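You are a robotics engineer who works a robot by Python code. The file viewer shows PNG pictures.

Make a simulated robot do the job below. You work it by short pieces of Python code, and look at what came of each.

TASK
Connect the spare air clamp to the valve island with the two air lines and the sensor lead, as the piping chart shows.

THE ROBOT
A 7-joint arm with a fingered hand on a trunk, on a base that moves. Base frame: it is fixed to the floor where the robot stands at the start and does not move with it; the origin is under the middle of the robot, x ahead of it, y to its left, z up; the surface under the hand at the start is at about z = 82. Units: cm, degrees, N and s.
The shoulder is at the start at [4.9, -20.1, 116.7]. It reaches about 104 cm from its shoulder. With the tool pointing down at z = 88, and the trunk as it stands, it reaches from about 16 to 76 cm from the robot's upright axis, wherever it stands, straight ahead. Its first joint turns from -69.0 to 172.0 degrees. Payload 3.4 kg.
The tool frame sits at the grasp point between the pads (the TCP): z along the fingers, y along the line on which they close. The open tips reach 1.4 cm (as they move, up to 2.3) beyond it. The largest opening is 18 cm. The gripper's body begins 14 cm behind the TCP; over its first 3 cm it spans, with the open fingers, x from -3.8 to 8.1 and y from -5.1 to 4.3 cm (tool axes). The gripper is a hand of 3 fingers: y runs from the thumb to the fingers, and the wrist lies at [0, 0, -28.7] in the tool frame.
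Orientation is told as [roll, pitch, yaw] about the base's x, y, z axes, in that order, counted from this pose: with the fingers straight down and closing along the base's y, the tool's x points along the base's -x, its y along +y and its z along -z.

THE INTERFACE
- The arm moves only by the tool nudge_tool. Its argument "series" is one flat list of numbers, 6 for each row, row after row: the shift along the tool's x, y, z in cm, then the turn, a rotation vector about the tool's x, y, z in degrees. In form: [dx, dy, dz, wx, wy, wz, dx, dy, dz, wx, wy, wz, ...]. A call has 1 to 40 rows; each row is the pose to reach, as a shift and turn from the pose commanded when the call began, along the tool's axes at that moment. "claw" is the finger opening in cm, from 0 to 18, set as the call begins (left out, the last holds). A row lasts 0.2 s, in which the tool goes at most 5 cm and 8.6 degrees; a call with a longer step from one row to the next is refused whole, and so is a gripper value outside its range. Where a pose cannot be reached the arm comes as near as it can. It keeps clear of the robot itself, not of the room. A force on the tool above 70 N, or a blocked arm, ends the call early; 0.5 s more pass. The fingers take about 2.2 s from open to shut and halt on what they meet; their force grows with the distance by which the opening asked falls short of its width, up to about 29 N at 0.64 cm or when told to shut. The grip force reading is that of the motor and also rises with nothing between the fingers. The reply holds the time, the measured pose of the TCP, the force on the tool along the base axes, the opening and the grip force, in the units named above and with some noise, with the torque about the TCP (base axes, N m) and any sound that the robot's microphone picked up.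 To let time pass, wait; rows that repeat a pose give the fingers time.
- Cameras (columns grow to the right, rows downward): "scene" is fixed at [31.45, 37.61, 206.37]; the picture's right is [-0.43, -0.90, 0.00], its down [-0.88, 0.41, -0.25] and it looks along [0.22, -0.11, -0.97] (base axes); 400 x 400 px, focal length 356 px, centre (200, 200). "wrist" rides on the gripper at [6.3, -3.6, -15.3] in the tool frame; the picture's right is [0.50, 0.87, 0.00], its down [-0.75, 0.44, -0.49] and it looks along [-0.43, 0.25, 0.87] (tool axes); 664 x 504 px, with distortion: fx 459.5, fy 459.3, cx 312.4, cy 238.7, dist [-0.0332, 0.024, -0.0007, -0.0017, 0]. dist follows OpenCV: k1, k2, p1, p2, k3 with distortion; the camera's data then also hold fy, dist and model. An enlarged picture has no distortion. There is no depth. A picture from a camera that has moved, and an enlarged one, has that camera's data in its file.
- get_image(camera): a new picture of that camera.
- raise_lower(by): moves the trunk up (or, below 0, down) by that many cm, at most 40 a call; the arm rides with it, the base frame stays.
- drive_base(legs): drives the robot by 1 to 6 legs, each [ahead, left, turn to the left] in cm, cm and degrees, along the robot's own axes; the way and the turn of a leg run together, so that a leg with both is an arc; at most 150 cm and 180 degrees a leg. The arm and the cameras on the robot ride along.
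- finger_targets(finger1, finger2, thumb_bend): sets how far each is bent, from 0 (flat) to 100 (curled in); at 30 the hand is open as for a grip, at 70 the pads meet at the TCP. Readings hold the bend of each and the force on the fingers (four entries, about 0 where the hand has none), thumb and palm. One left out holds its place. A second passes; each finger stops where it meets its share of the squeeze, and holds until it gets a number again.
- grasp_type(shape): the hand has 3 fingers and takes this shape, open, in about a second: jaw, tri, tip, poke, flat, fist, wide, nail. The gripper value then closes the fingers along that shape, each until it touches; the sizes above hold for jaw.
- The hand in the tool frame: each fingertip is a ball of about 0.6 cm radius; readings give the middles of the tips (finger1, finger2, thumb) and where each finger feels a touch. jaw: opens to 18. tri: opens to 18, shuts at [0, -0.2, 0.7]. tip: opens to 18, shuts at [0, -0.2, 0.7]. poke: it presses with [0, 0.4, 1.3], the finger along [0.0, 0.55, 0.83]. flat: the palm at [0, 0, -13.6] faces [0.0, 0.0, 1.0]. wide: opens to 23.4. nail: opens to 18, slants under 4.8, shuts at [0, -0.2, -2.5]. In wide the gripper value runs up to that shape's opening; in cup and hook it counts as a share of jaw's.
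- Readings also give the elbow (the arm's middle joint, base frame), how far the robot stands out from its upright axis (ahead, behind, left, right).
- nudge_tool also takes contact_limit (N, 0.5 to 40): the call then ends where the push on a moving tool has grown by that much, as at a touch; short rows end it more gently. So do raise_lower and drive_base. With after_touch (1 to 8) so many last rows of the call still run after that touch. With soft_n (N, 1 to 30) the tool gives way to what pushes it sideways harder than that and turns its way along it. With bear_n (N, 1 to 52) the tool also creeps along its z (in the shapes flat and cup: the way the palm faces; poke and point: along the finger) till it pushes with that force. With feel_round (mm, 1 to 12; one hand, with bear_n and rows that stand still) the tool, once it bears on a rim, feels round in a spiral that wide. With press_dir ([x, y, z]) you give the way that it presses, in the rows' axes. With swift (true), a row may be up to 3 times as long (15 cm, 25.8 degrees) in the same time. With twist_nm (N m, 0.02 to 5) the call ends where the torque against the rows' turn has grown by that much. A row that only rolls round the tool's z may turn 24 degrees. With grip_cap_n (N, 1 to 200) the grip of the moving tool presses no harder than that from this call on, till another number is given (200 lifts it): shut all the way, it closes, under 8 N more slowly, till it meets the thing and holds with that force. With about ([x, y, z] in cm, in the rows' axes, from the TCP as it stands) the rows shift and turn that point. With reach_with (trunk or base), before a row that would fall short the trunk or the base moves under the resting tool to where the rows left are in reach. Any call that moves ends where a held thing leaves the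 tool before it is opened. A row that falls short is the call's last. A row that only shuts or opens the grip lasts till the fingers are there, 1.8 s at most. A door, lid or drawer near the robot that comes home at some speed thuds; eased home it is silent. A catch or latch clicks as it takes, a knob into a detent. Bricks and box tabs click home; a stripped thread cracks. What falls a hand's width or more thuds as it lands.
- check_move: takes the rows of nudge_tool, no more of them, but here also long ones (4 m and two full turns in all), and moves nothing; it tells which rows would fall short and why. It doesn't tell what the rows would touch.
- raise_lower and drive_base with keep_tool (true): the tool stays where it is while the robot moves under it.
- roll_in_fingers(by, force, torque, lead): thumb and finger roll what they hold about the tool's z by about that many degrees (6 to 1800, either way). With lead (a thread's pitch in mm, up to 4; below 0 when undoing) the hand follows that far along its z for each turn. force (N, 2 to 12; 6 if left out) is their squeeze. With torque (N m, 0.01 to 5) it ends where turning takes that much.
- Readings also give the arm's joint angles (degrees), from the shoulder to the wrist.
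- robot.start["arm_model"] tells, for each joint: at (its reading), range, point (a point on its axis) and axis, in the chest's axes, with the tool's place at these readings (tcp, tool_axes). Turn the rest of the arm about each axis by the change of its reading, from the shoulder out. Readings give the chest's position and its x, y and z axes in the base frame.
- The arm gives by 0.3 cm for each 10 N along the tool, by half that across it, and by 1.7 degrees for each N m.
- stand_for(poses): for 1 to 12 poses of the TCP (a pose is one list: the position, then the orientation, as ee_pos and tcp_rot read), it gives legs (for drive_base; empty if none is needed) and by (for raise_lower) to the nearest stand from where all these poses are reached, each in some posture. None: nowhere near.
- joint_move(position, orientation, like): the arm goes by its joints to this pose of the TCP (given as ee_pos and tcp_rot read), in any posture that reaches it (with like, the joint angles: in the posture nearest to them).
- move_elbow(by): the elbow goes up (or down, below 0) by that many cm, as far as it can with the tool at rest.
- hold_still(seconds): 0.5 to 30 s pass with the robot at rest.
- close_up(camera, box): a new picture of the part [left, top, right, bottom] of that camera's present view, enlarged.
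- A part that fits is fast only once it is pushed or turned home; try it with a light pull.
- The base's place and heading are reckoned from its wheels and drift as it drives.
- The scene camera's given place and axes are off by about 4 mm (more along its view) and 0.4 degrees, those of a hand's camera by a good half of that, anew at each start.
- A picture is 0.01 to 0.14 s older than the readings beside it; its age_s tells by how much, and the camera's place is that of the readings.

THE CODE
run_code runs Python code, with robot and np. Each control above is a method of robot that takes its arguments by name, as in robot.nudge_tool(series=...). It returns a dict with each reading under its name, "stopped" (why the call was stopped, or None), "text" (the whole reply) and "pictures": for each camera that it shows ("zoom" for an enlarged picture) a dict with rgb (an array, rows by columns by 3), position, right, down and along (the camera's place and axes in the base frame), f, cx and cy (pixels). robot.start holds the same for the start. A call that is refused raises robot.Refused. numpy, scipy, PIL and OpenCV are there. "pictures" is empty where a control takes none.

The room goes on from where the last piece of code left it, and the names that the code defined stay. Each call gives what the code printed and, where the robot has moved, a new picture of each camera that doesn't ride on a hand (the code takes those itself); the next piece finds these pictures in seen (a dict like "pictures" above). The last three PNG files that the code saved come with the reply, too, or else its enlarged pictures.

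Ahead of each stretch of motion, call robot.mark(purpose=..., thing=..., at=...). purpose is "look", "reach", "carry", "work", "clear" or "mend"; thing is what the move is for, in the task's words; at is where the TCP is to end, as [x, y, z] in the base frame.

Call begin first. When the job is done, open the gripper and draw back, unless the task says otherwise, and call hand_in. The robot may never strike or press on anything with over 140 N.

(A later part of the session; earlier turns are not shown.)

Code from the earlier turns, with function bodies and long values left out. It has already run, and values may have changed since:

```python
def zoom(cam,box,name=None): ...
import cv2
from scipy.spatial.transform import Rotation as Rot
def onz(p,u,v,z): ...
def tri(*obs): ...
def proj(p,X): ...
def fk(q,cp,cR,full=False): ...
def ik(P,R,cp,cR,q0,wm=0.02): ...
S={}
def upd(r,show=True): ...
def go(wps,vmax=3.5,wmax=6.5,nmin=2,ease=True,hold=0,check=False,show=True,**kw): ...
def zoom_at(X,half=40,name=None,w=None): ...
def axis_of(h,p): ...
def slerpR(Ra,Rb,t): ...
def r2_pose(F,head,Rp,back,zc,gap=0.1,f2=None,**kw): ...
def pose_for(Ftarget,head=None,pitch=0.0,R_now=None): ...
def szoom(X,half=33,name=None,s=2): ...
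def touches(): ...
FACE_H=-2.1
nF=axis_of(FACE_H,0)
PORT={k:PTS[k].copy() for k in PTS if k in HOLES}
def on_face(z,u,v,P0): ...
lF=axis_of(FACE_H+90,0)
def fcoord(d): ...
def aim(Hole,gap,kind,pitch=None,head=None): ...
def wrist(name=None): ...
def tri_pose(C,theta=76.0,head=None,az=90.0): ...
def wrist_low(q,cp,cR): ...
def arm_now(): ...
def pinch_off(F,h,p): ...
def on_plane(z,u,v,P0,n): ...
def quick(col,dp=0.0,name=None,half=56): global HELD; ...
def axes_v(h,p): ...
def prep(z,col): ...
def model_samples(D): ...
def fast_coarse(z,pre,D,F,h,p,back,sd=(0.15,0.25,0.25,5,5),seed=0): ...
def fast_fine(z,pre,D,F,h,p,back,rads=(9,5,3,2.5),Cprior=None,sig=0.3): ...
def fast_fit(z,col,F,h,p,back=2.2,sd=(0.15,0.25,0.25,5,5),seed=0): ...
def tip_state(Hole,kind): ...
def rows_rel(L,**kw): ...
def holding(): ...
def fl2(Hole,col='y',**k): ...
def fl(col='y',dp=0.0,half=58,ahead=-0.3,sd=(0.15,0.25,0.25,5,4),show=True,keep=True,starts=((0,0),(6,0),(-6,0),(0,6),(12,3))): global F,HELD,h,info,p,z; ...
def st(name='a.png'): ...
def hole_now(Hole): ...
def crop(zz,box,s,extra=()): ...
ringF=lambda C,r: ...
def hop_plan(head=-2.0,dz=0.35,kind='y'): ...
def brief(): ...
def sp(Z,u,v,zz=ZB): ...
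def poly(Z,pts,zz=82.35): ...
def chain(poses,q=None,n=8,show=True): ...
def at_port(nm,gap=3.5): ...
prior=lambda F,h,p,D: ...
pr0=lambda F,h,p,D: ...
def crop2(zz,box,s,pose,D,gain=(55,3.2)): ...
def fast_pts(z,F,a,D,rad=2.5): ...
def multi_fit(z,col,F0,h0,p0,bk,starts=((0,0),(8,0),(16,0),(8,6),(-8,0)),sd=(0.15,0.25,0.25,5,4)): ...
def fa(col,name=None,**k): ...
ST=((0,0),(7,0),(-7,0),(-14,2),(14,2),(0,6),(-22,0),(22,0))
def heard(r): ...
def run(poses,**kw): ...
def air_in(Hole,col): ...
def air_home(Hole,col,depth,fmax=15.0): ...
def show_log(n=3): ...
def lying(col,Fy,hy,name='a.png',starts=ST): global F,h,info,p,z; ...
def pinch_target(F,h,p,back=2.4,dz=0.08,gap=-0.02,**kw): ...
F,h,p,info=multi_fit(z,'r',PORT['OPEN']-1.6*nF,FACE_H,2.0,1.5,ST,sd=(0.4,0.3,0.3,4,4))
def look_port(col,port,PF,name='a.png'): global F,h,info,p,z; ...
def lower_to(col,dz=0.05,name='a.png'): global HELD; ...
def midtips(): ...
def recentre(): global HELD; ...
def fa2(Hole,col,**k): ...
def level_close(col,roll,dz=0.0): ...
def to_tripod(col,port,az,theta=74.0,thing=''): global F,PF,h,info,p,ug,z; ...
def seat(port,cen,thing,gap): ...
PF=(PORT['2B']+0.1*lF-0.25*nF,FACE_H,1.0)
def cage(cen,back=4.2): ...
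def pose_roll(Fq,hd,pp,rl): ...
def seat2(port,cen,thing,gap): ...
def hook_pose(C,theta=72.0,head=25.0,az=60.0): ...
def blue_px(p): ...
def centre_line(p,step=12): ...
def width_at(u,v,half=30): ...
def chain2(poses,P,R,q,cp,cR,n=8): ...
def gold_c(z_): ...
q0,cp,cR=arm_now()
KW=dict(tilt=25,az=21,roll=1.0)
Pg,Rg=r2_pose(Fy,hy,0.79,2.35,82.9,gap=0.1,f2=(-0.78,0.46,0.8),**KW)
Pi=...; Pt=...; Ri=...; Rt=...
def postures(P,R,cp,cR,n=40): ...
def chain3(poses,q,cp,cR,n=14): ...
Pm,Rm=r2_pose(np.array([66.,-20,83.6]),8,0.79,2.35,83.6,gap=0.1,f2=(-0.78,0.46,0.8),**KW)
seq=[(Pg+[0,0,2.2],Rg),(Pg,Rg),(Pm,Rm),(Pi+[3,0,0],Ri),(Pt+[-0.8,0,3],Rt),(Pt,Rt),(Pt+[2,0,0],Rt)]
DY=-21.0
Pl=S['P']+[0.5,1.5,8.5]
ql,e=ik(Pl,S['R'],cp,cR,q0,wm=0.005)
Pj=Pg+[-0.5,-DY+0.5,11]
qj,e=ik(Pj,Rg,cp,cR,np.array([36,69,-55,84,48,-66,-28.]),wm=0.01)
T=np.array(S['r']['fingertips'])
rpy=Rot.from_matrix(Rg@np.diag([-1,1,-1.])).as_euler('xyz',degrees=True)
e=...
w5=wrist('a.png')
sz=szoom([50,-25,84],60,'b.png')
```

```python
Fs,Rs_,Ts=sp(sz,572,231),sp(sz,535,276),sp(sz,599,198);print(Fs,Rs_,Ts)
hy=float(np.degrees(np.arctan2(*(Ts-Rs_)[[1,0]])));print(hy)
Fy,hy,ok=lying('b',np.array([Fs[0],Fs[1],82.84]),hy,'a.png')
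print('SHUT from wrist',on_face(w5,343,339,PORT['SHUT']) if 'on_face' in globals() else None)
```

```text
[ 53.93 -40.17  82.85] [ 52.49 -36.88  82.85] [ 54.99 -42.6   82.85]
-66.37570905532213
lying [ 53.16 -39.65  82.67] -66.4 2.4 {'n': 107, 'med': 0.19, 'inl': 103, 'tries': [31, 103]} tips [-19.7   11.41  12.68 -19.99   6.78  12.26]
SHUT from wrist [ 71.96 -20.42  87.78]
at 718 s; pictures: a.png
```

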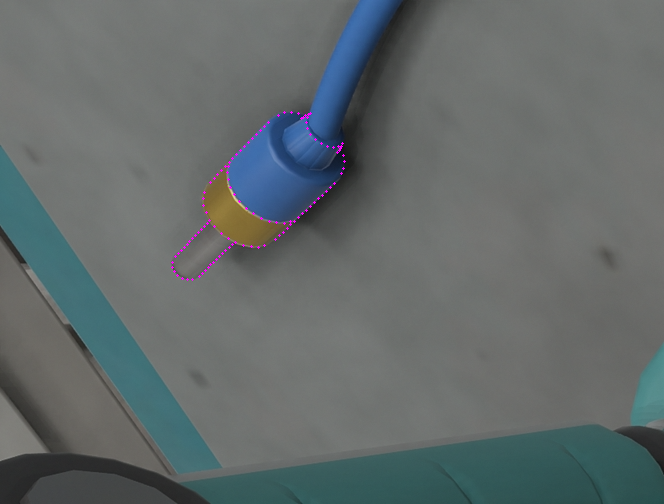

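```python
robot.mark(purpose='reach',thing='blue air line, free plug',at=[float(x) for x in S['P']+[0,-21,0]])
r=upd(robot.drive_base(legs=[[0,-21,0]]));print(r['robot x, y, heading'])
r=upd(robot.finger_targets(finger1=100,finger2=62,thumb_bend=60.5))
w5=wrist('b.png')
Fy,hy,ok=lying('b',Fy,hy,'a.png')
```

```text
t 720.7 P [52.67, -36.95, 94.37] rot [-8.4, -23.7, -39.5] F [0.3, -1.1, 0.0] T [0.0, 0.0, 0.0] open 4.01 gf 0.2 stopped None
   tips [[2.29, 1.34, 0.74], [-2.3, 1.34, 0.67], [0.04, -2.56, 0.62]] bend [61.0, 61.0, 61.0] ff [0.0, 0.1, 0.1, 0.0, 0.1, 0.1] q [48.9, 77.5, -62.9, 96.0, 54.1, -72.8, -25.0]
[-1.0, 29.59, -0.5]
t 723.0 P [52.69, -37.02, 94.34] rot [-8.4, -23.7, -39.5] F [0.2, -0.1, -0.1] T [0.0, -0.01, 0.01] open 3.62 gf 0.0 stopped None
   tips [[-3.47, -1.99, -2.92], [-2.09, 1.2, 0.71], [-0.06, -2.94, 0.73]] bend [88.0, 62.0, 60.0] ff [0.1, 0.0, 0.1, 0.1, 0.0, 0.0] q [48.8, 77.6, -62.9, 95.8, 54.1, -72.6, -25.2]
lying [ 53.02 -39.42  82.86] -66.6 1.7 {'n': 107, 'med': 0.16, 'inl': 93, 'tries': [93]} tips [-0.44  2.55 11.46 -0.44 -2.05 11.17]
at 723 s; pictures: scene, b.png, a.png
```

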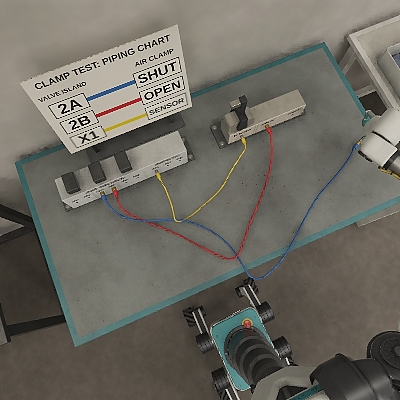

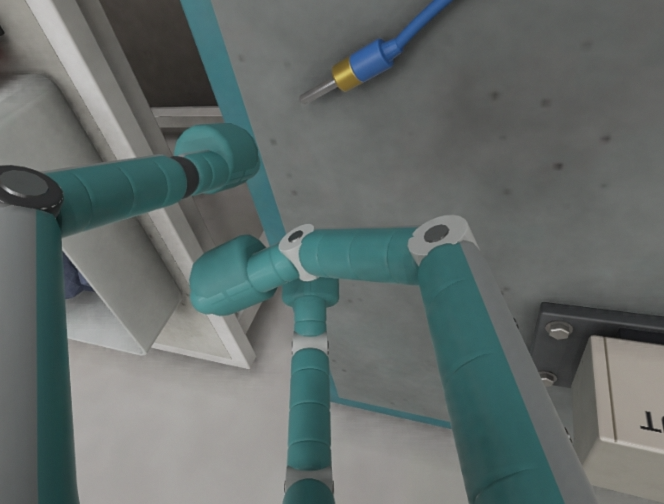

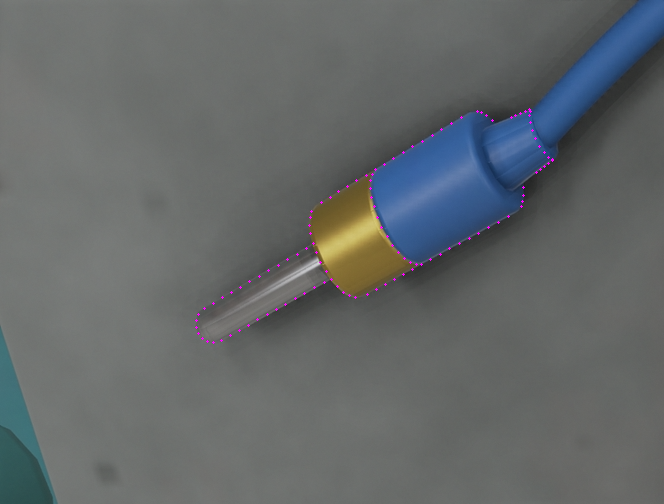

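```python
KW=dict(tilt=25,az=21,roll=1.0)
Pg,Rg=r2_pose(Fy,hy,0.79,2.35,82.9,gap=0.1,f2=(-0.78,0.46,0.8),**KW)
robot.mark(purpose='reach',thing='blue air line, free plug',at=[float(x) for x in Pg])
r=go([(Pg+[0,0,2.2],Rg)],vmax=2.0,wmax=5,grip_cap_n=16)
r=upd(robot.finger_targets(finger1=100,finger2=69.5,thumb_bend=60.5))
Fy,hy,ok=lying('b',Fy,hy,'a.png');w5=wrist('b.png')
```

```text
t 725.1 P [52.5, -36.14, 85.72] rot [-8.2, -23.7, -44.2] F [-0.6, 0.3, 0.0] T [-0.01, 0.0, -0.02] open 6.57 gf 0.0 stopped None
   tips [[-3.85, -2.19, -6.31], [-2.09, 1.2, 0.71], [-0.06, -2.94, 0.73]] bend [98.0, 62.0, 60.0] ff [0.0, 0.0, 0.0, 0.0, 0.1, 0.1] q [43.1, 71.5, -65.2, 89.5, 48.5, -67.8, -17.0]
t 726.0 P [52.51, -36.15, 85.74] rot [-8.2, -23.7, -44.4] F [-0.8, 0.1, 0.1] T [0.0, 0.02, -0.02] open 7.1 gf 0.0 stopped None
   tips [[-3.78, -2.14, -7.05], [-0.84, 0.4, 0.77], [-0.06, -2.94, 0.73]] bend [100.0, 69.0, 60.0] ff [0.0, 0.0, 0.1, 0.1, 0.1, 0.0] q [43.1, 71.5, -65.2, 89.5, 48.5, -67.8, -17.0]
lying [ 52.97 -39.56  82.8 ] -66.7 1.8 {'n': 94, 'med': 0.15, 'inl': 85, 'tries': [85]} tips [-2.23  1.58  2.56 -1.83 -1.83  2.72]
at 726 s; pictures: scene, a.png, b.png
```

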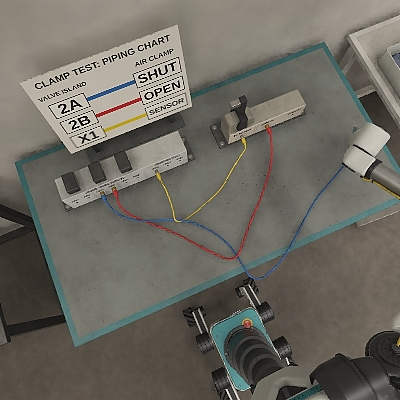

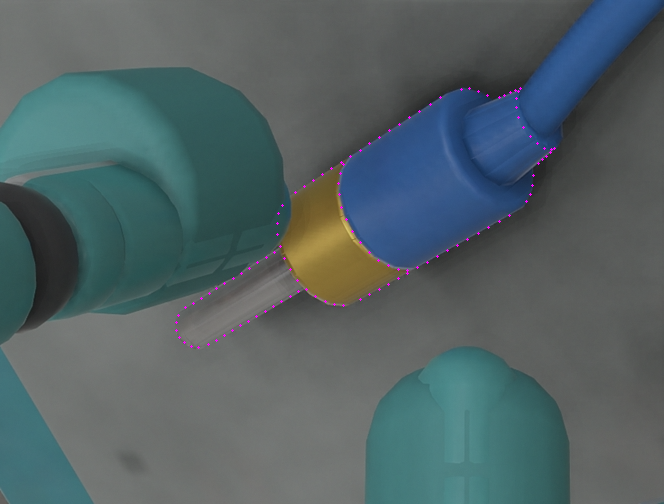

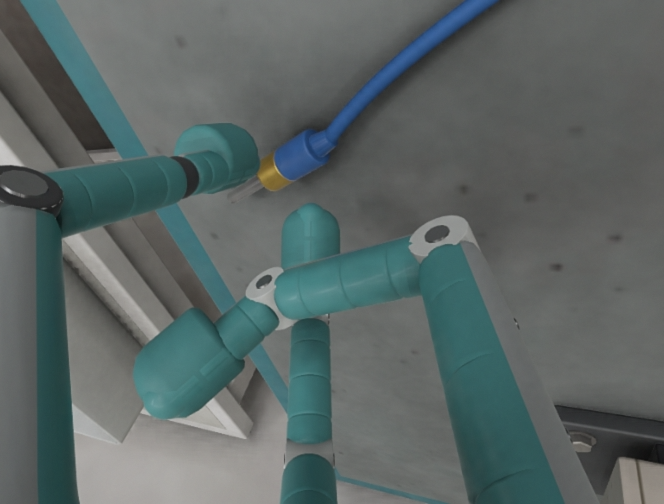

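```python
r=lower_to('b',dz=0.1)
print(pinch_off(F,h,p),S['r']['ft_force'],S['r']['finger forces'],[(S['P']+S['R']@np.array(t)).round(2) for t in S['r']['fingertips'][1:]])
```

```text
t 728.0 F [-0.1, -0.7, -0.5] None ff 0.0 0.0 tips [[-0.65, 0.45, 0.7], [-0.06, -2.94, 0.73]]  []
  look: front [ 52.94 -39.48  82.82] head -67.8 pitch 5.6 {'n': 101, 'med': 0.22, 'inl': 93, 'tries': [93], 'ok': True} az 22.1 back 2.31 (0.16, -2.3)
    tips [-2.66  1.42  0.1  -1.96 -1.95  0.24] span 3.44 pin tip [ 53.94 -41.94  83.08]
(0.16, -2.3) [-0.1, -0.7, -0.5] [0.1, 0.0, 0.1, 0.0, 0.0, 0.0] [array([ 53.26, -36.48,  82.67]), array([ 50.39, -38.38,  82.87])]
at 728 s; pictures: scene, a.png
```

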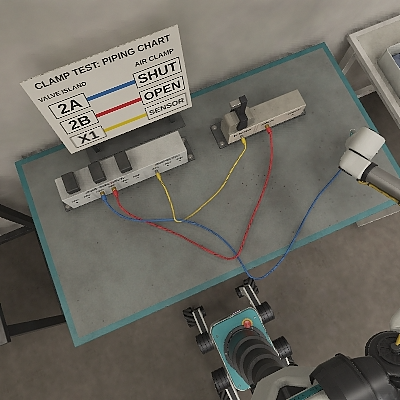

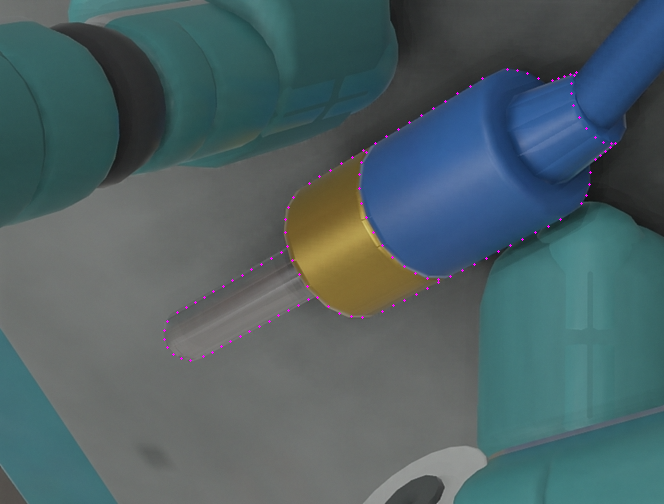

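```python
robot.mark(purpose='reach',thing='blue air line, free plug',at=[float(x) for x in S['P']])
ok=level_close('b',0.0,0.0)
print(ok,pinch_off(F,h,p),S['r']['ft_force'],S['r']['finger forces'],[(S['P']+S['R']@np.array(t)).round(2) for t in S['r']['fingertips'][1:]])
```

```text
t 729.3 P [52.35, -36.2, 83.41] rot [-8.8, -23.9, -44.1] F [0.2, -0.3, 2.2] T [0.01, -0.01, -0.03] open 7.25 gf 10.7 stopped None
   tips [[-3.78, -2.14, -7.05], [-0.85, 0.8, 0.95], [0.01, -1.36, 0.87]] bend [100.0, 68.0, 68.0] ff [0.0, 11.9, 0.0, 0.0, 10.0, 0.0] q [41.5, 70.0, -65.9, 87.5, 46.8, -65.9, -16.1]
[-0.42, 0.0, 0.96]
   touch 1 tip [ 53.67 -36.58  82.78] d [-0.34 -0.03 -0.14]
   touch 2 tip [ 51.51 -37.44  82.81] d [0.36 0.08 0.02]
  look: front [ 53.31 -39.4   82.95] head -72.0 pitch 4.8 {'n': 74, 'med': 0.23, 'inl': 68, 'tries': [68], 'ok': True} az 26.6 back 2.39 (0.01, -0.3)
    tips [-2.47  1.19 -0.   -2.31 -1.13  0.01] span 2.33 pin tip [ 54.13 -41.93  83.17]
True (0.01, -0.3) [0.2, -0.3, 2.2] [0.0, 11.9, 0.0, 0.0, 10.0, 0.0] [array([ 53.68, -36.69,  82.74]), array([ 51.52, -37.56,  82.76])]
at 729 s; pictures: scene, a.png
```

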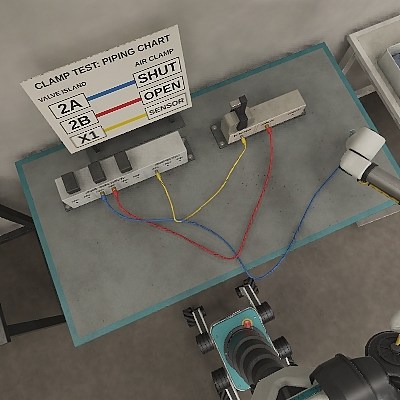

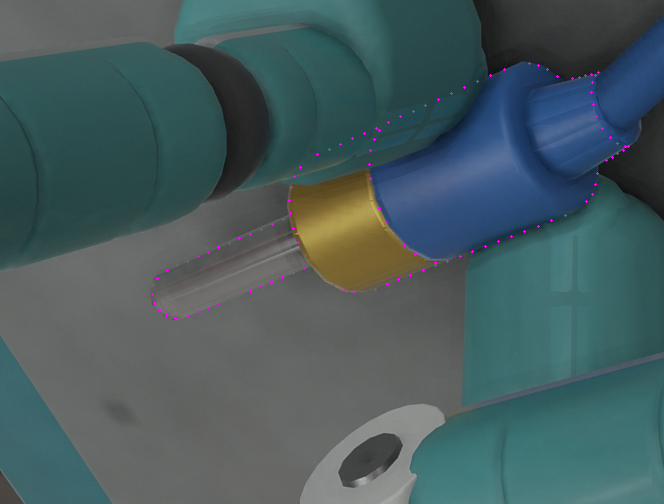

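```python
THING='blue air line, plug for SHUT'
robot.mark(purpose='carry',thing=THING,at=[float(x) for x in PORT['SHUT']-6.5*nF])
r=rows_rel([(0,0,0.2),(0,0,0.45),(0,0,0.7)])
wrist();recentre();ok=fa('b','a.png',starts=ST);touches()
print(pinch_off(F,h,p))
```

```text
t 730.3 F [-0.6, -0.6, 0.4] None ff 9.9 9.8 tips [[-0.85, 0.8, 0.95], [0.05, -1.43, 0.77]] None []
  look: front [ 53.2  -39.28  83.5 ] head -72.4 pitch 5.8 {'n': 76, 'med': 0.25, 'inl': 70, 'tries': [70], 'ok': True} az 26.8 back 2.40 (0.07, -2.4)
    tips [-2.47  1.18  0.02 -2.33 -1.23  0.12] span 2.41 pin tip [ 54.01 -41.81  83.77]
   touch 1 tip [ 53.58 -36.58  83.27] d [-0.45 -0.04  0.1 ]
   touch 2 tip [ 51.32 -37.43  83.39] d [ 0.41  0.05 -0.07]
(0.07, -2.4)
at 730 s; pictures: scene, a.png
```

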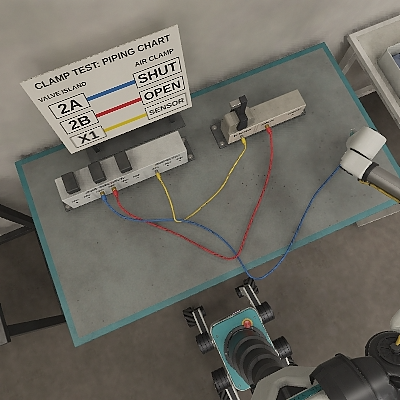

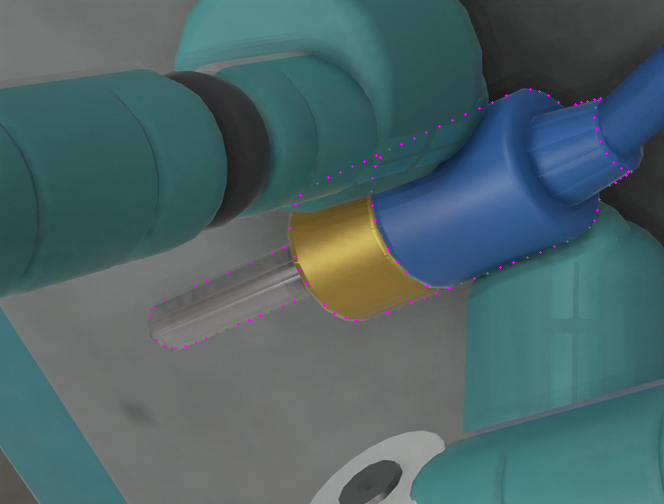

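```python
w5=wrist()
wps=[pose_for(np.array([59.3,-34.8,83.6]),head=-47,pitch=3),pose_for(np.array([63.6,-28.0,83.6]),head=-21,pitch=2),pose_for(np.array([65.3,-20.8,83.7]),head=0,pitch=1)]
r=go(wps,vmax=1.3,wmax=4,check=True)
if 'every row' in r['text']:
    r=go(wps,vmax=1.3,wmax=4)
    wrist();recentre();ok=fa('b','a.png',starts=ST);touches();w5=wrist('b.png');print(holding(),wrist_low(*arm_now()))
```

```text
21 every row is in reach
fingertips at the last pose, as now bent (base frame): [[63.8, -21.4, 92.5], [62.7, -19.5, 83.8], [63.0, -21.9, 83.9]]
t 735.0 P [62.1, -20.61, 84.53] rot [-6.2, -19.7, 27.6] F [1.3, -0.3, -0.9] T [-0.02, -0.04, 0.01] open 7.19 gf 9.3 stopped None
   tips [[-3.78, -2.14, -7.05], [-0.85, 0.8, 0.95], [0.05, -1.43, 0.77]] bend [100.0, 68.0, 68.0] ff [0.1, 9.9, 0.0, 0.0, 9.9, 0.0] q [51.2, 64.4, -68.1, 85.1, 70.5, -54.5, -95.6]
  look: front [ 65.26 -20.69  83.78] head -0.7 pitch 2.7 {'n': 74, 'med': 0.25, 'inl': 63, 'tries': [63], 'ok': True} az 27.7 back 2.40 (0.06, -1.9)
    tips [-2.49  1.17  0.03 -2.31 -1.24  0.1 ] span 2.41 pin tip [ 67.93 -20.72  83.91]
   touch 1 tip [ 62.79 -19.5   83.69] d [-0.1  -0.35  0.06]
   touch 2 tip [ 62.93 -21.9   83.77] d [ 0.05  0.4  -0.03]
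True (np.float64(106.6), array([ 50., -16., 111.]))
at 735 s; pictures: scene, a.png, b.png
```

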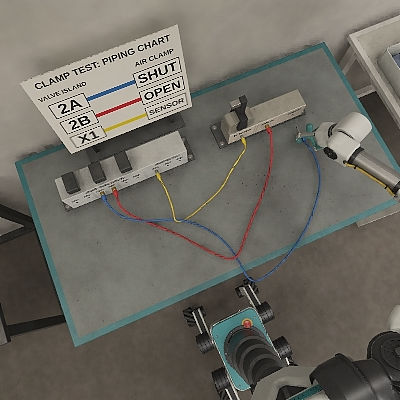

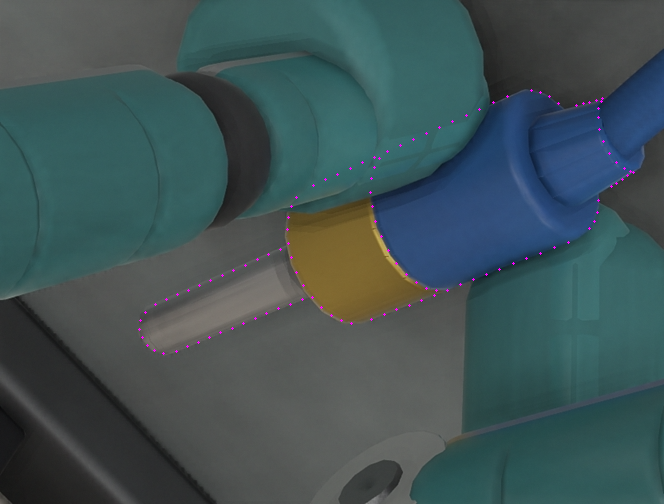

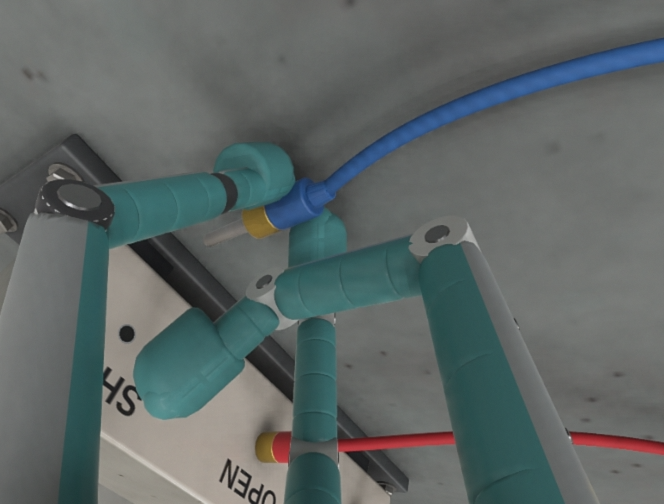

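```python
zz=zoom('wrist',[97,311,157,357],'a.png')
a=np.asarray(zz['rgb']).astype(float).mean(2)
m=(a<0.5*(np.percentile(a[200:300,280:380],10)+np.median(a))).astype(np.uint8)
n,lab,st,c=cv2.connectedComponentsWithStats(m);i=lab[252,332];print(st[i],c[i])
cnt=max(cv2.findContours((lab==i).astype(np.uint8),cv2.RETR_EXTERNAL,cv2.CHAIN_APPROX_NONE)[0],key=len)[:,0]
el=cv2.fitEllipse(cnt);print(el)
print('z=87.82',onz(zz,*el[0],87.82),'on face',on_face(zz,*el[0],PORT['SHUT']),np.array(zz['position']))
pts=np.array([on_face(zz,u,v,PORT['SHUT']) for u,v in cnt[::4]]);print('radius',np.linalg.norm(pts-pts.mean(0),axis=1).mean())
z2=zoom('wrist',[235,420,305,473],'b.png')
F_,h_,p_,inf_=multi_fit(z2,'r',PORT['OPEN'],FACE_H,0.0,1.5,ST,sd=(0.5,0.5,0.15,3,3));print('red in OPEN',F_,h_,p_,inf_)
```

```text
[  249   157   165   185 24028] [330.98 249.31]
((330.9797668457031, 249.31689453125), (164.88340759277344, 183.7170867919922), 177.3461456298828)
z=87.82 [ 71.71 -20.04  87.82] on face [ 71.98 -19.93  87.69] [ 53.12 -27.6   96.88]
radius 0.3719527657637087
red in OPEN [72.45 -9.39 87.67] -2.0232324895864253 -0.08490258883169322 {'n': 42, 'med': 0.25, 'inl': 38, 'tries': [20, 33, 38, 24, 36, 31, 28, 28, 26]}
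at 735 s; pictures: a.png, b.png
```

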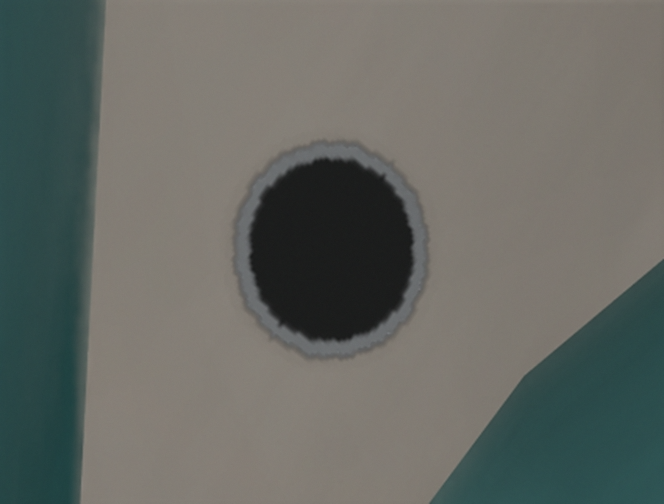

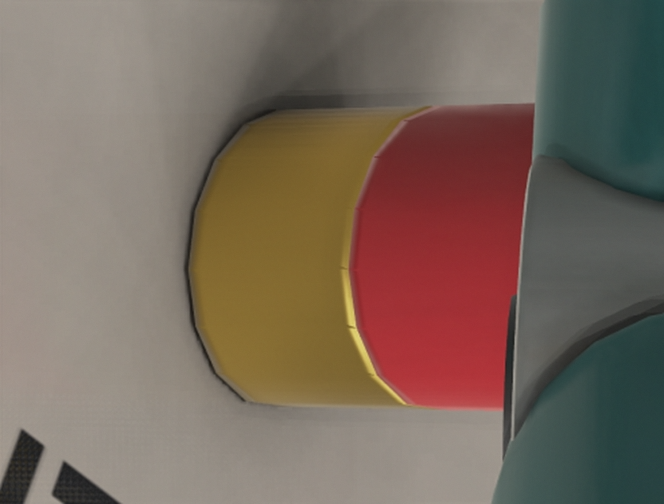

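```python
obs1=(zz,*el[0]);Hole=np.array([71.88,-19.97,87.74])
wrist();Pa,Ra=aim(Hole,1.3,'a',pitch=-2.0)
robot.mark(purpose='carry',thing=THING,at=[float(x) for x in Pa])
r=go([(Pa,Ra)],vmax=1.0,wmax=3)
wrist();recentre();ok=fa('b','a.png',starts=ST);touches();w5=wrist('b.png');print(holding())
def hole_obs(X):
    z_=zoom_at(X,24,'c.png');u,v=proj(z_,X)[0]
    a=np.asarray(z_['rgb']).astype(float).mean(2);m=(a<55).astype(np.uint8)
    n,lab,st,c=cv2.connectedComponentsWithStats(m);i=1+np.argmin(np.linalg.norm(c[1:]-[u,v],axis=1)+1e3*(st[1:,4]<2000))
    cnt=max(cv2.findContours((lab==i).astype(np.uint8),cv2.RETR_EXTERNAL,cv2.CHAIN_APPROX_NONE)[0],key=len)[:,0];e_=cv2.fitEllipse(cnt);print(e_);return (z_,*e_[0])
obs2=hole_obs(Hole);print(tri(obs1,obs2),on_face(*obs2,Hole))
```

```text
t 737.0 P [64.56, -19.77, 88.82] rot [-4.0, -15.6, 25.5] F [-0.5, 0.5, -0.6] T [0.01, -0.04, -0.02] open 7.2 gf 9.5 stopped None
   tips [[-3.78, -2.14, -7.05], [-0.86, 0.74, 0.92], [0.05, -1.43, 0.77]] bend [100.0, 67.0, 68.0] ff [0.1, 9.7, 0.1, 0.1, 9.5, 0.1] q [58.4, 59.7, -67.1, 80.3, 72.9, -66.3, -96.3]
  look: front [ 67.53 -19.91  87.94] head -5.7 pitch 1.0 {'n': 75, 'med': 0.74, 'inl': 60, 'tries': [56, 60, 58, 58, 58, 55, 59, 60, 18], 'ok': True} az 31.1 back 2.39 (0.07, -1.0)
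    tips [-2.54  1.06  0.05 -2.24 -1.28  0.09] span 2.36 pin tip [ 70.19 -20.18  87.99]
   touch 1 tip [ 65.11 -18.61  87.95] d [-0.06 -0.26 -0.02]
   touch 2 tip [ 65.17 -20.96  87.99] d [-0.04  0.52 -0.13]
True
((335.3861083984375, 246.04248046875), (119.49248504638672, 168.68109130859375), 152.2606658935547)
(array([ 71.85, -19.98,  87.75]), [0.0, 0.0]) [ 71.88 -19.97  87.72]
at 737 s; pictures: scene, a.png, b.png, c.png
```

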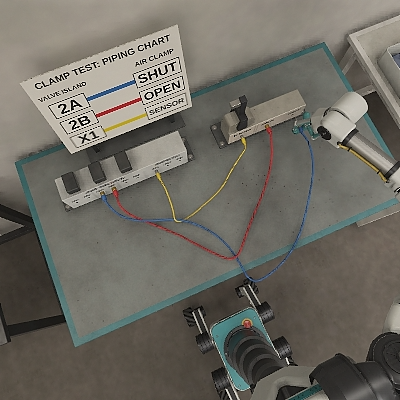

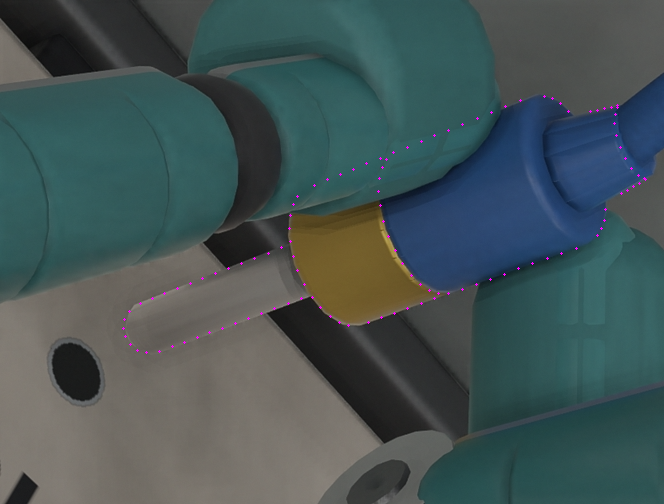

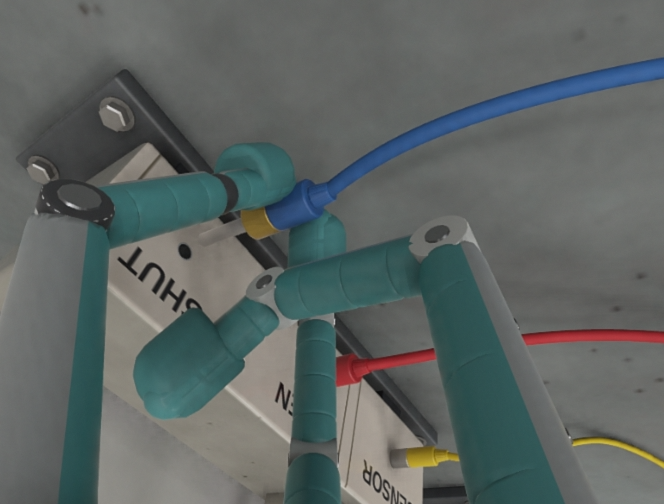

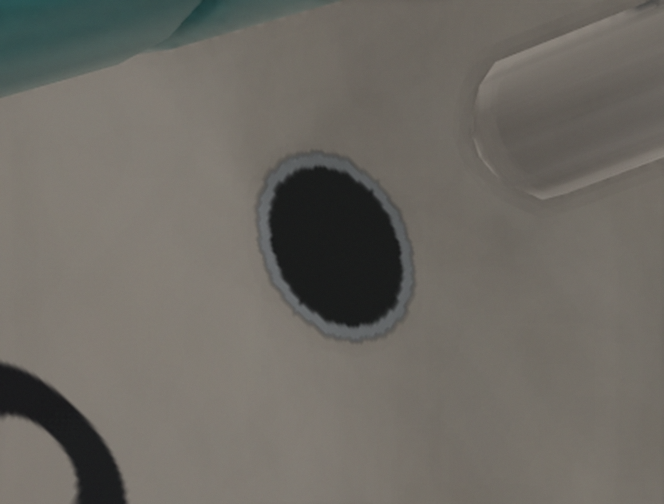

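```python
Hole=np.array([71.85,-19.98,87.75]);PORT['SHUT']=Hole.copy();LOG=[]
dep,Hole=air_in(Hole,'b')
print('depth',dep,Hole,holding(),S['r']['ft_force'])
w5=wrist();z_=zoom_at(PORT['SHUT']-2.0*nF,60,'a.png',w5);sz=szoom(PORT['SHUT']+[-2,0,0],14,'b.png')
```

```text
look: front [ 67.53 -19.92  87.95] head -5.7 pitch 1.0 {'n': 73, 'med': 0.51, 'inl': 63, 'tries': [56, 59, 58, 63], 'ok': True} az 31.2 back 2.39 (0.06, -1.0)
  gap/left/up [ 1.35  0.26 -0.24]
  hole seen [ 71.85 -19.99  87.74]
  t 738.0 F [0.1, 0.4, -0.6] None ff 9.5 9.6 tips [[-0.86, 0.74, 0.92], [0.05, -1.43, 0.77]]  []
  look: front [ 68.44 -19.91  87.98] head -3.1 pitch 1.0 {'n': 75, 'med': 0.55, 'inl': 59, 'tries': [56, 57, 57, 57, 58, 56, 58, 59, 55], 'ok': True} az 32.2 back 2.41 (0.1, -0.8)
  gap/left/up [ 0.44  0.1  -0.28]
  t 740.6 F [-2.0, 0.2, 1.6] None ff 9.0 8.9 tips [[-0.95, 0.92, 0.82], [0.02, -1.23, 1.03]] stopped in row 8: the force on the tool  []
  look: front [ 70.37 -20.05  87.72] head -2.6 pitch 1.6 {'n': 63, 'med': 0.5, 'inl': 53, 'tries': [53, 48, 50, 47, 49, 51, 51, 43, 52], 'ok': True} az 32.5 back 2.37 (0.04, 8.3)
  gap/left/up [-1.49  0.14 -0.05]
depth 1.4875654167999148 [ 71.85 -19.99  87.74] True [-2.0, 0.2, 1.6]
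at 741 s; pictures: scene, a.png, b.png
```

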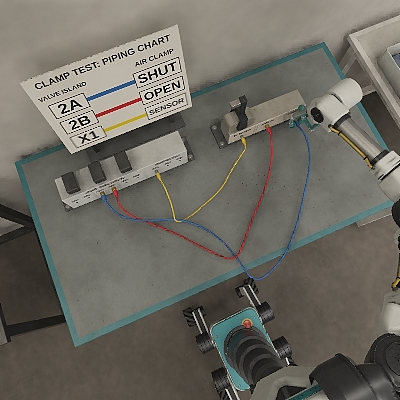

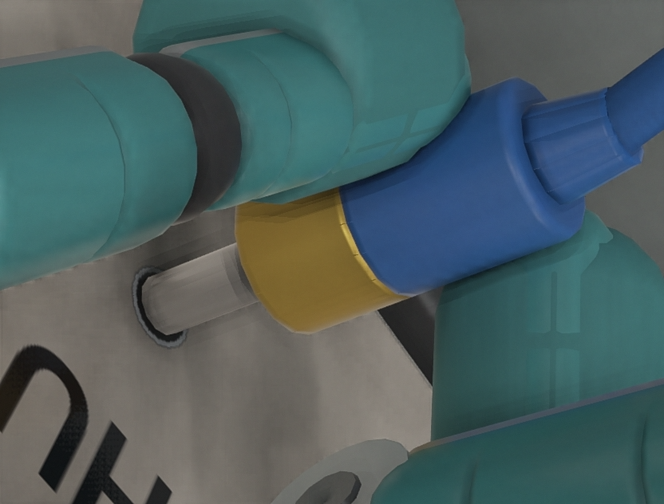

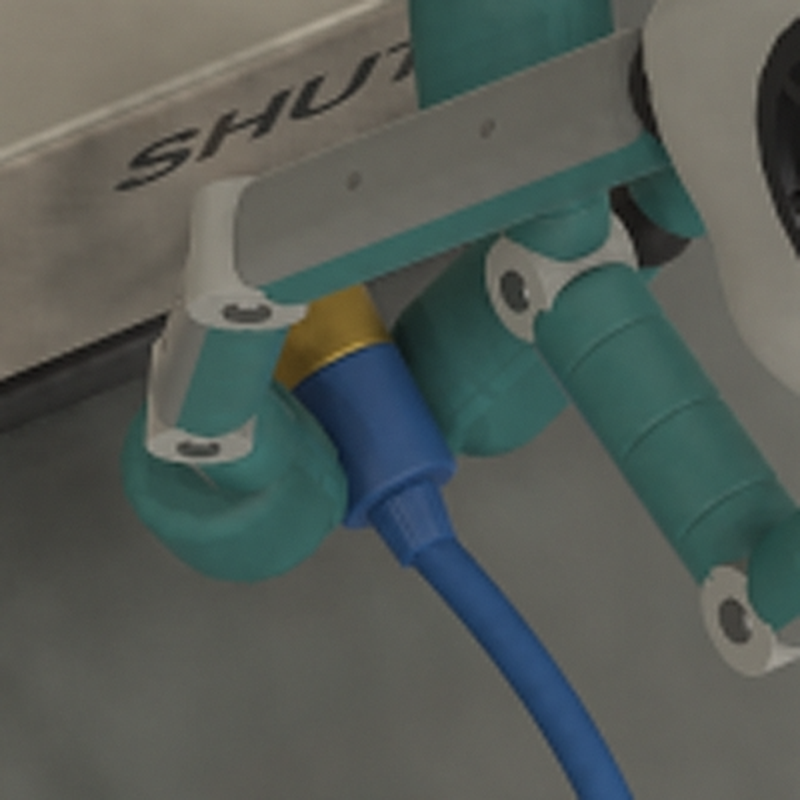

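```python
robot.mark(purpose='work',thing=THING,at=[float(x) for x in S['P']+0.4*nF])
r=rows_rel([(0.05,0,0.1),(0.18,0,0.12),(0.3,0,0.12),(0.42,0,0.12),(0.42,0,0.12),(0.42,0,0.12)],contact_limit=4.0)
wrist();ok=fa('b','a.png',starts=ST);print(fcoord(F-PORT['SHUT']));touches()
```

```text
t 741.9 F [-3.5, -0.7, 0.6] [-4.22, -0.94, 0.18] ff 10.0 10.9 tips [[-0.85, 1.01, 0.93], [0.03, -1.19, 0.76]] None []
  look: front [ 70.47 -19.91  87.86] head -3.7 pitch 3.0 {'n': 66, 'med': 0.47, 'inl': 49, 'tries': [49, 41, 45, 43, 42, 45, 40, 45, 21], 'ok': True} az 33.4 back 2.35 (0.08, -1.0)
    tips [-2.57  1.05  0.06 -2.13 -1.28  0.1 ] span 2.38 pin tip [ 73.13 -20.08  88.  ]
[-1.39  0.02  0.11]
   touch 1 tip [ 67.97 -18.69  87.78] d [ 0.04 -0.28  0.12]
   touch 2 tip [ 68.26 -21.05  87.85] d [ 0.06  0.4  -0.16]
at 742 s; pictures: scene, a.png
```

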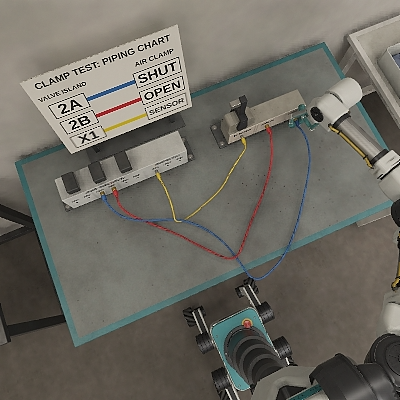

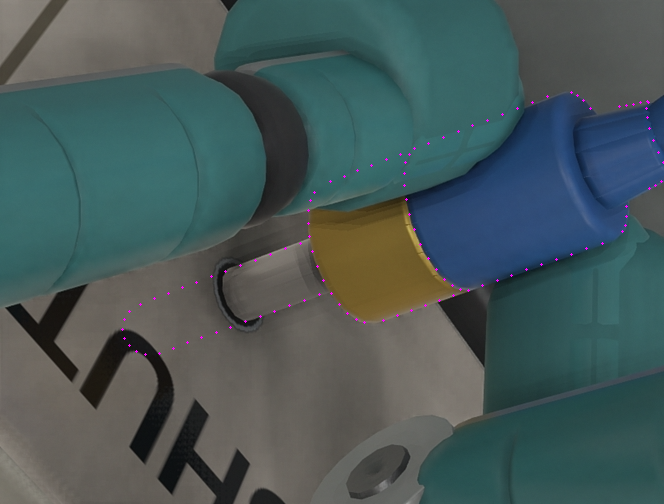

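```python
robot.mark(purpose='clear',thing=THING,at=[float(x) for x in S['P']-0.3*nF])
r=rows_rel([(-0.22,0,0),(-0.22,0,0)],grip_cap_n=5)
r=upd(robot.finger_targets(finger1=100,finger2=63,thumb_bend=61))
w5=wrist('b.png');z_=zoom_at(PORT['SHUT']-2.6*nF,65,'a.png',w5);sz=szoom(PORT['SHUT']+[-8,0,0],30,'c.png')
```

```text
t 742.6 F [-2.2, -2.0, 0.6] None ff 2.4 4.0 tips [[-1.0, 1.12, 0.92], [-0.07, -1.18, 0.73]] None []
t 744.1 P [67.49, -19.94, 88.55] rot [-2.9, -13.6, 29.9] F [0.8, -0.2, -0.3] T [-0.02, 0.0, 0.02] open 7.1 gf 0.1 stopped None
   tips [[-3.78, -2.14, -7.05], [-1.98, 1.19, 0.82], [-0.05, -2.32, 0.84]] bend [100.0, 62.0, 63.0] ff [0.0, 0.1, 0.0, 0.0, 0.0, 0.1] q [62.5, 52.3, -66.9, 67.1, 75.6, -70.1, -108.0]
at 744 s; pictures: scene, b.png, a.png, c.png
```

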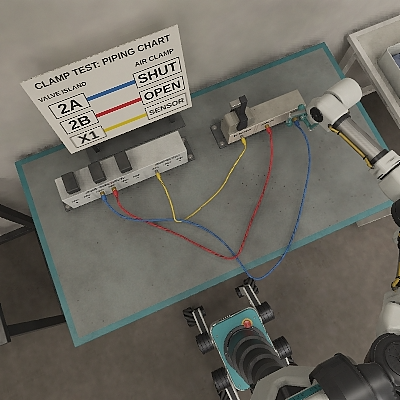

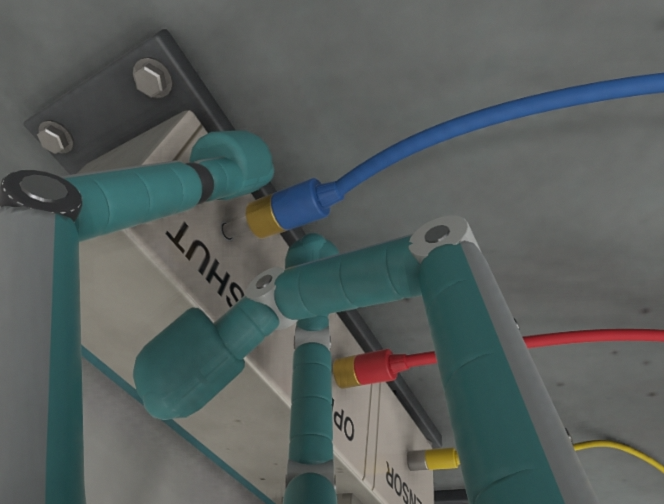

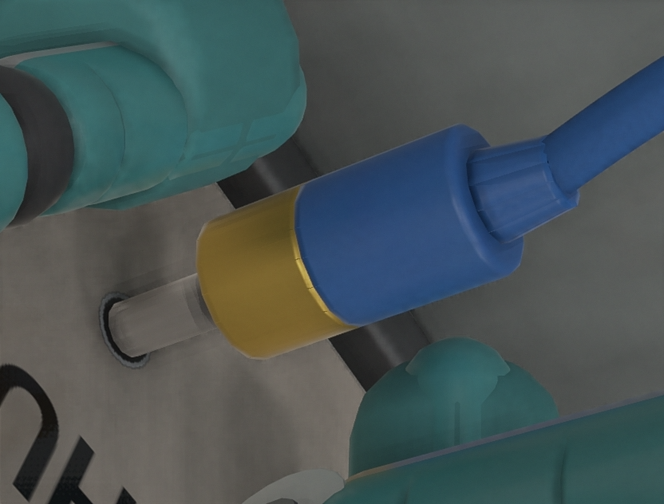

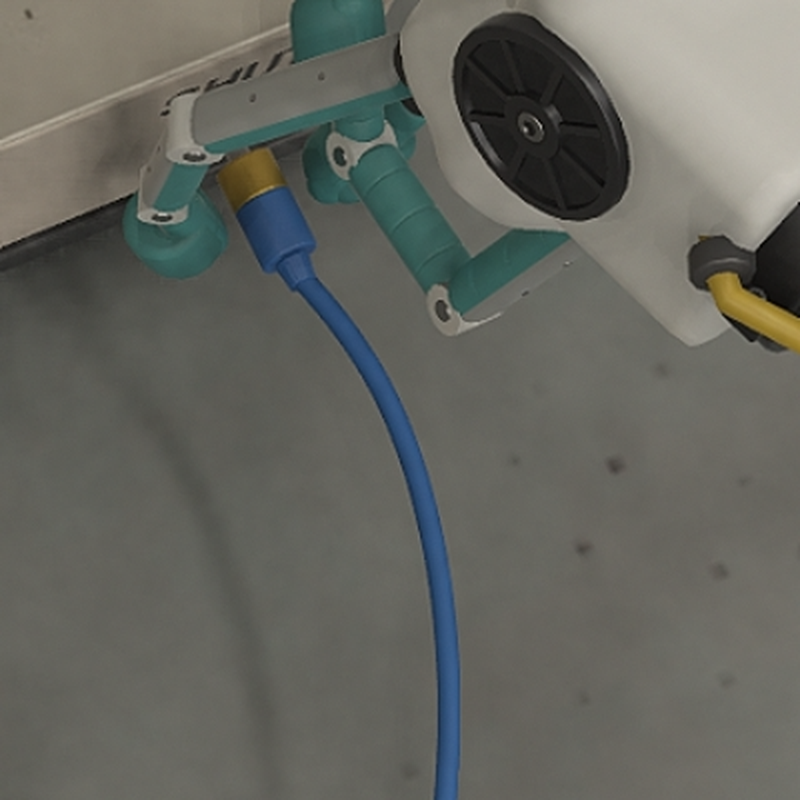

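```python
F,h,p,info=multi_fit(z_,'b',PORT['SHUT']-1.4*nF,FACE_H,2.0,1.5,ST,sd=(0.4,0.3,0.3,4,4));print(fcoord(F-PORT['SHUT']),h,p,info)
q0,cp,cR=arm_now();C=F-3.75*axis_of(h,p)
for az_ in (80,90):
    Pt,Rt=tri_pose(C,74,az=az_);a_=np.radians(az_-90);ug=np.cos(a_)*np.array([0,0,1.])+np.sin(a_)*lF
    Pa=Pt+3.1*ug-0.8*nF;P1=S['P']+[-1.6,0.3*np.sin(a_),3.8];print(az_)
    chain3([(S['P'],S['R']),(P1,slerpR(S['R'],Rt,0.08)),(0.5*(P1+Pa)+[-1.0,0,1.2],slerpR(S['R'],Rt,0.54)),(Pa,Rt),(Pt,Rt),(Pt+2*nF,Rt)],q0,cp,cR)
    r=go([(S['P']+[-0.3,0,1.6],S['R']),(P1,slerpR(S['R'],Rt,0.08)),(0.5*(P1+Pa)+[-1.0,0,1.2],slerpR(S['R'],Rt,0.54)),(Pa,Rt),(Pt,Rt),(Pt+2*nF,Rt)],vmax=1.6,wmax=7,check=True)
```

```text
[-1.41 -0.01  0.03] -3.9124640492929044 2.5019230272766335 {'n': 93, 'med': 0.43, 'inl': 86, 'tries': [86]}
80
   [ 68. -20.  88.] [  66.   52.  -73.   65.   79.  -68. -109.] 0.0
   [ 66. -20.  92.] [  65.   60.  -73.   80.   74.  -66. -103.] 0.0 maxstep 1 elbow [ 21. -23. 124.] 114.7
   [ 65. -20.  93.] [ 37.  73. -62. 102.  26. -39. -87.] 0.0 maxstep 5 elbow [ 10. -27. 122.] 102.8
   [ 65. -20.  91.] [ 21.  69. -56.  78. -82. -21. -11.] 0.0 maxstep 12 elbow [  8. -26. 118.] 91.2
   [ 66. -20.  88.] [ 26.  65. -62.  73. -86. -23.  -6.] 0.0 maxstep 0 elbow [ 10. -25. 116.] 88.9
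   [ 68. -20.  88.] [ 30.  64. -65.  69. -88. -21.  -3.] 0.0 maxstep 0 elbow [ 12. -24. 116.] 89.3
20 every row is in reach
fingertips at the last pose, as now bent (base frame): [[62.0, -16.2, 92.6], [68.5, -17.7, 86.9], [69.3, -20.2, 90.0]]
90
   [ 68. -20.  88.] [  66.   52.  -73.   65.   79.  -68. -109.] 0.0
   [ 66. -20.  92.] [  65.   60.  -73.   80.   74.  -66. -104.] 0.0 maxstep 1 elbow [ 21. -23. 124.] 114.6
   [ 65. -20.  93.] [ 38.  72. -64. 102.  24. -41. -91.] 0.0 maxstep 5 elbow [ 11. -27. 122.] 102.7
   [ 65. -20.  91.] [ 19.  68. -53.  79. -80. -20. -23.] 0.0 maxstep 12 elbow [  8. -25. 117.] 90.9
   [ 66. -20.  88.] [ 26.  65. -62.  73. -86. -23. -16.] 0.0 maxstep 2 elbow [ 10. -25. 116.] 88.9
   [ 68. -20.  88.] [ 30.  64. -65.  69. -88. -21. -13.] 0.0 maxstep 0 elbow [ 12. -24. 116.] 89.3
21 every row is in reach
fingertips at the last pose, as now bent (base frame): [[61.9, -15.7, 92.0], [68.4, -17.8, 86.6], [69.3, -19.8, 90.0]]
at 744 s; pictures: scene
```

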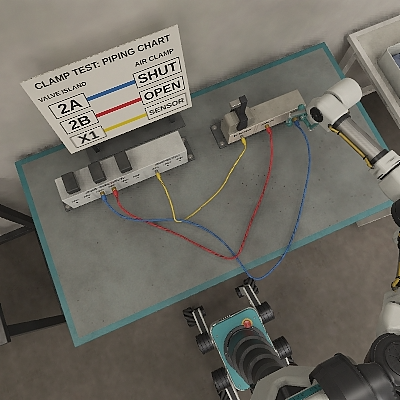

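```python
out=to_tripod('b','SHUT',87,thing=THING)
sz=szoom(PORT['SHUT']+[-8,0,0],30,'c.png');print(S['r']['elbow'])
```

```text
[-1.4  -0.01  0.02] -3.986187906944248 2.6107094921888936 {'n': 93, 'med': 0.43, 'inl': 81, 'tries': [81]}
13 every row is in reach
fingertips at the last pose, as now bent (base frame): [[59.3, -15.9, 95.2], [65.8, -17.9, 89.8], [66.7, -20.0, 93.2]]
t 749.6 P [65.31, -19.89, 90.94] rot [-73.9, -3.3, 87.1] F [-0.3, 0.4, -0.6] T [0.0, -0.02, 0.02] open 3.45 gf 0.1 stopped None
   tips [[2.09, 1.22, 0.69], [-2.11, 1.17, 0.83], [-0.06, -2.38, 0.79]] bend [62.0, 62.0, 62.0] ff [0.1, 0.0, 0.1, 0.1, 0.0, 0.0] q [3.9, 60.4, -26.5, 79.1, -89.9, -9.9, -22.9]
(np.float64(90.8), array([ 36., -25.,  96.]))
[4.8, -23.08, 112.78]
at 750 s; pictures: scene, b.png, c.png
```

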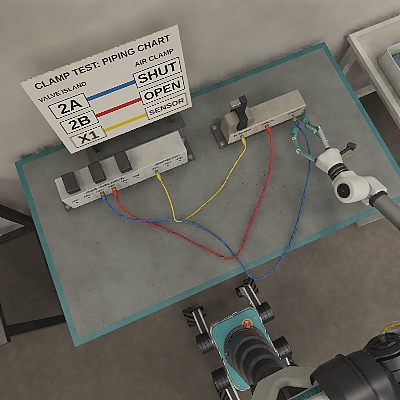

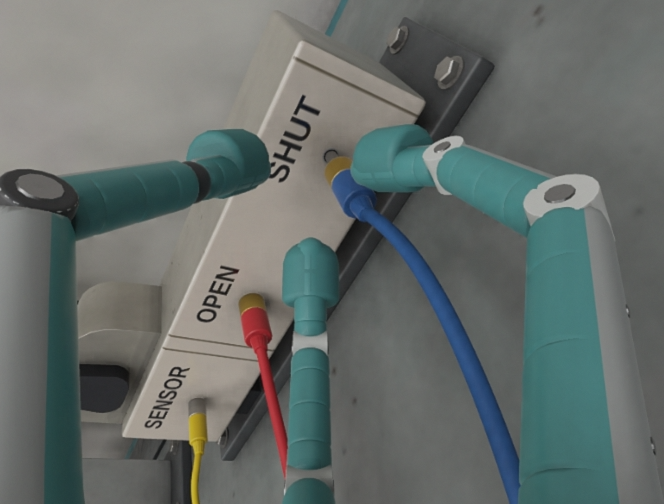

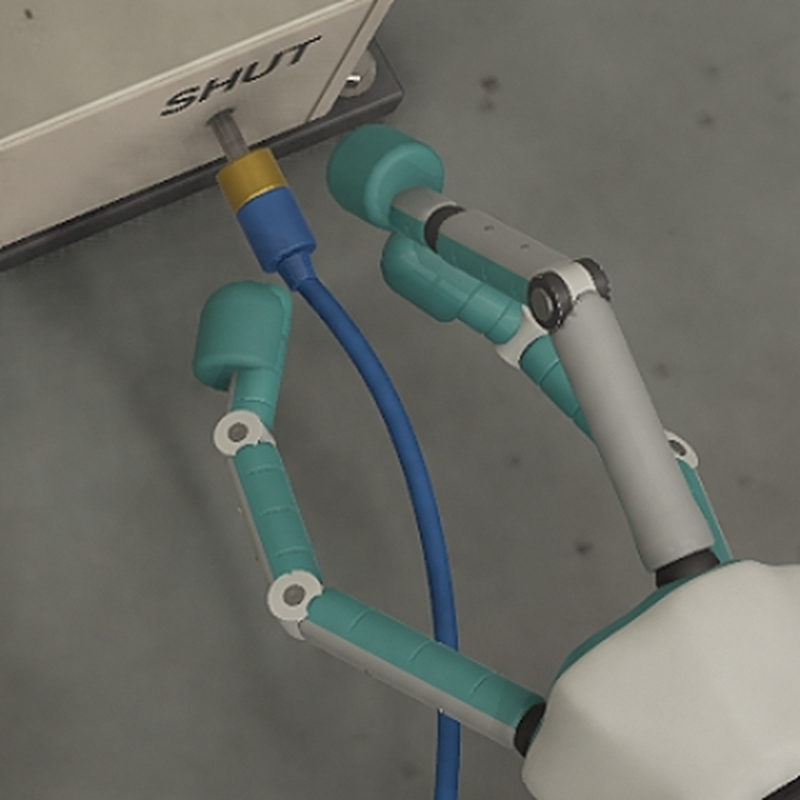

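```python
Pt,Rt=out;Pt=Pt-0.4*nF
r=go([(Pt+0.9*ug-0.2*nF,Rt),(Pt,Rt)],vmax=1.0,wmax=5,claw=2.5,contact_limit=3);print(wrist_low(*arm_now()))
cen=look_port('b','SHUT',PF);sz=szoom(PORT['SHUT']+[-4,0,0],14,'b.png')
```

```text
t 752.4 P [65.36, -19.62, 87.83] rot [-73.7, -2.9, 87.3] F [-0.1, -0.1, -1.3] T [-0.03, -0.01, -0.03] open 2.3 gf 0.1 stopped None
   tips [[1.54, 0.88, 0.75], [-1.8, 0.87, 0.84], [-0.05, -1.78, 0.88]] bend [64.0, 64.0, 65.0] ff [0.0, 0.1, 0.1, 0.0, 0.1, 0.0] q [8.0, 59.3, -32.3, 74.6, -99.1, -12.2, -13.4]
(np.float64(89.1), array([ 37., -25.,  94.]))
plug [-1.35  0.14  0.24] yaw -2.5 pitch 5.9 57 0.38 tips centre [-4.34 -0.02  0.11] [-4.7  -4.7  -3.61]
at 752 s; pictures: scene, a.png, b.png
```

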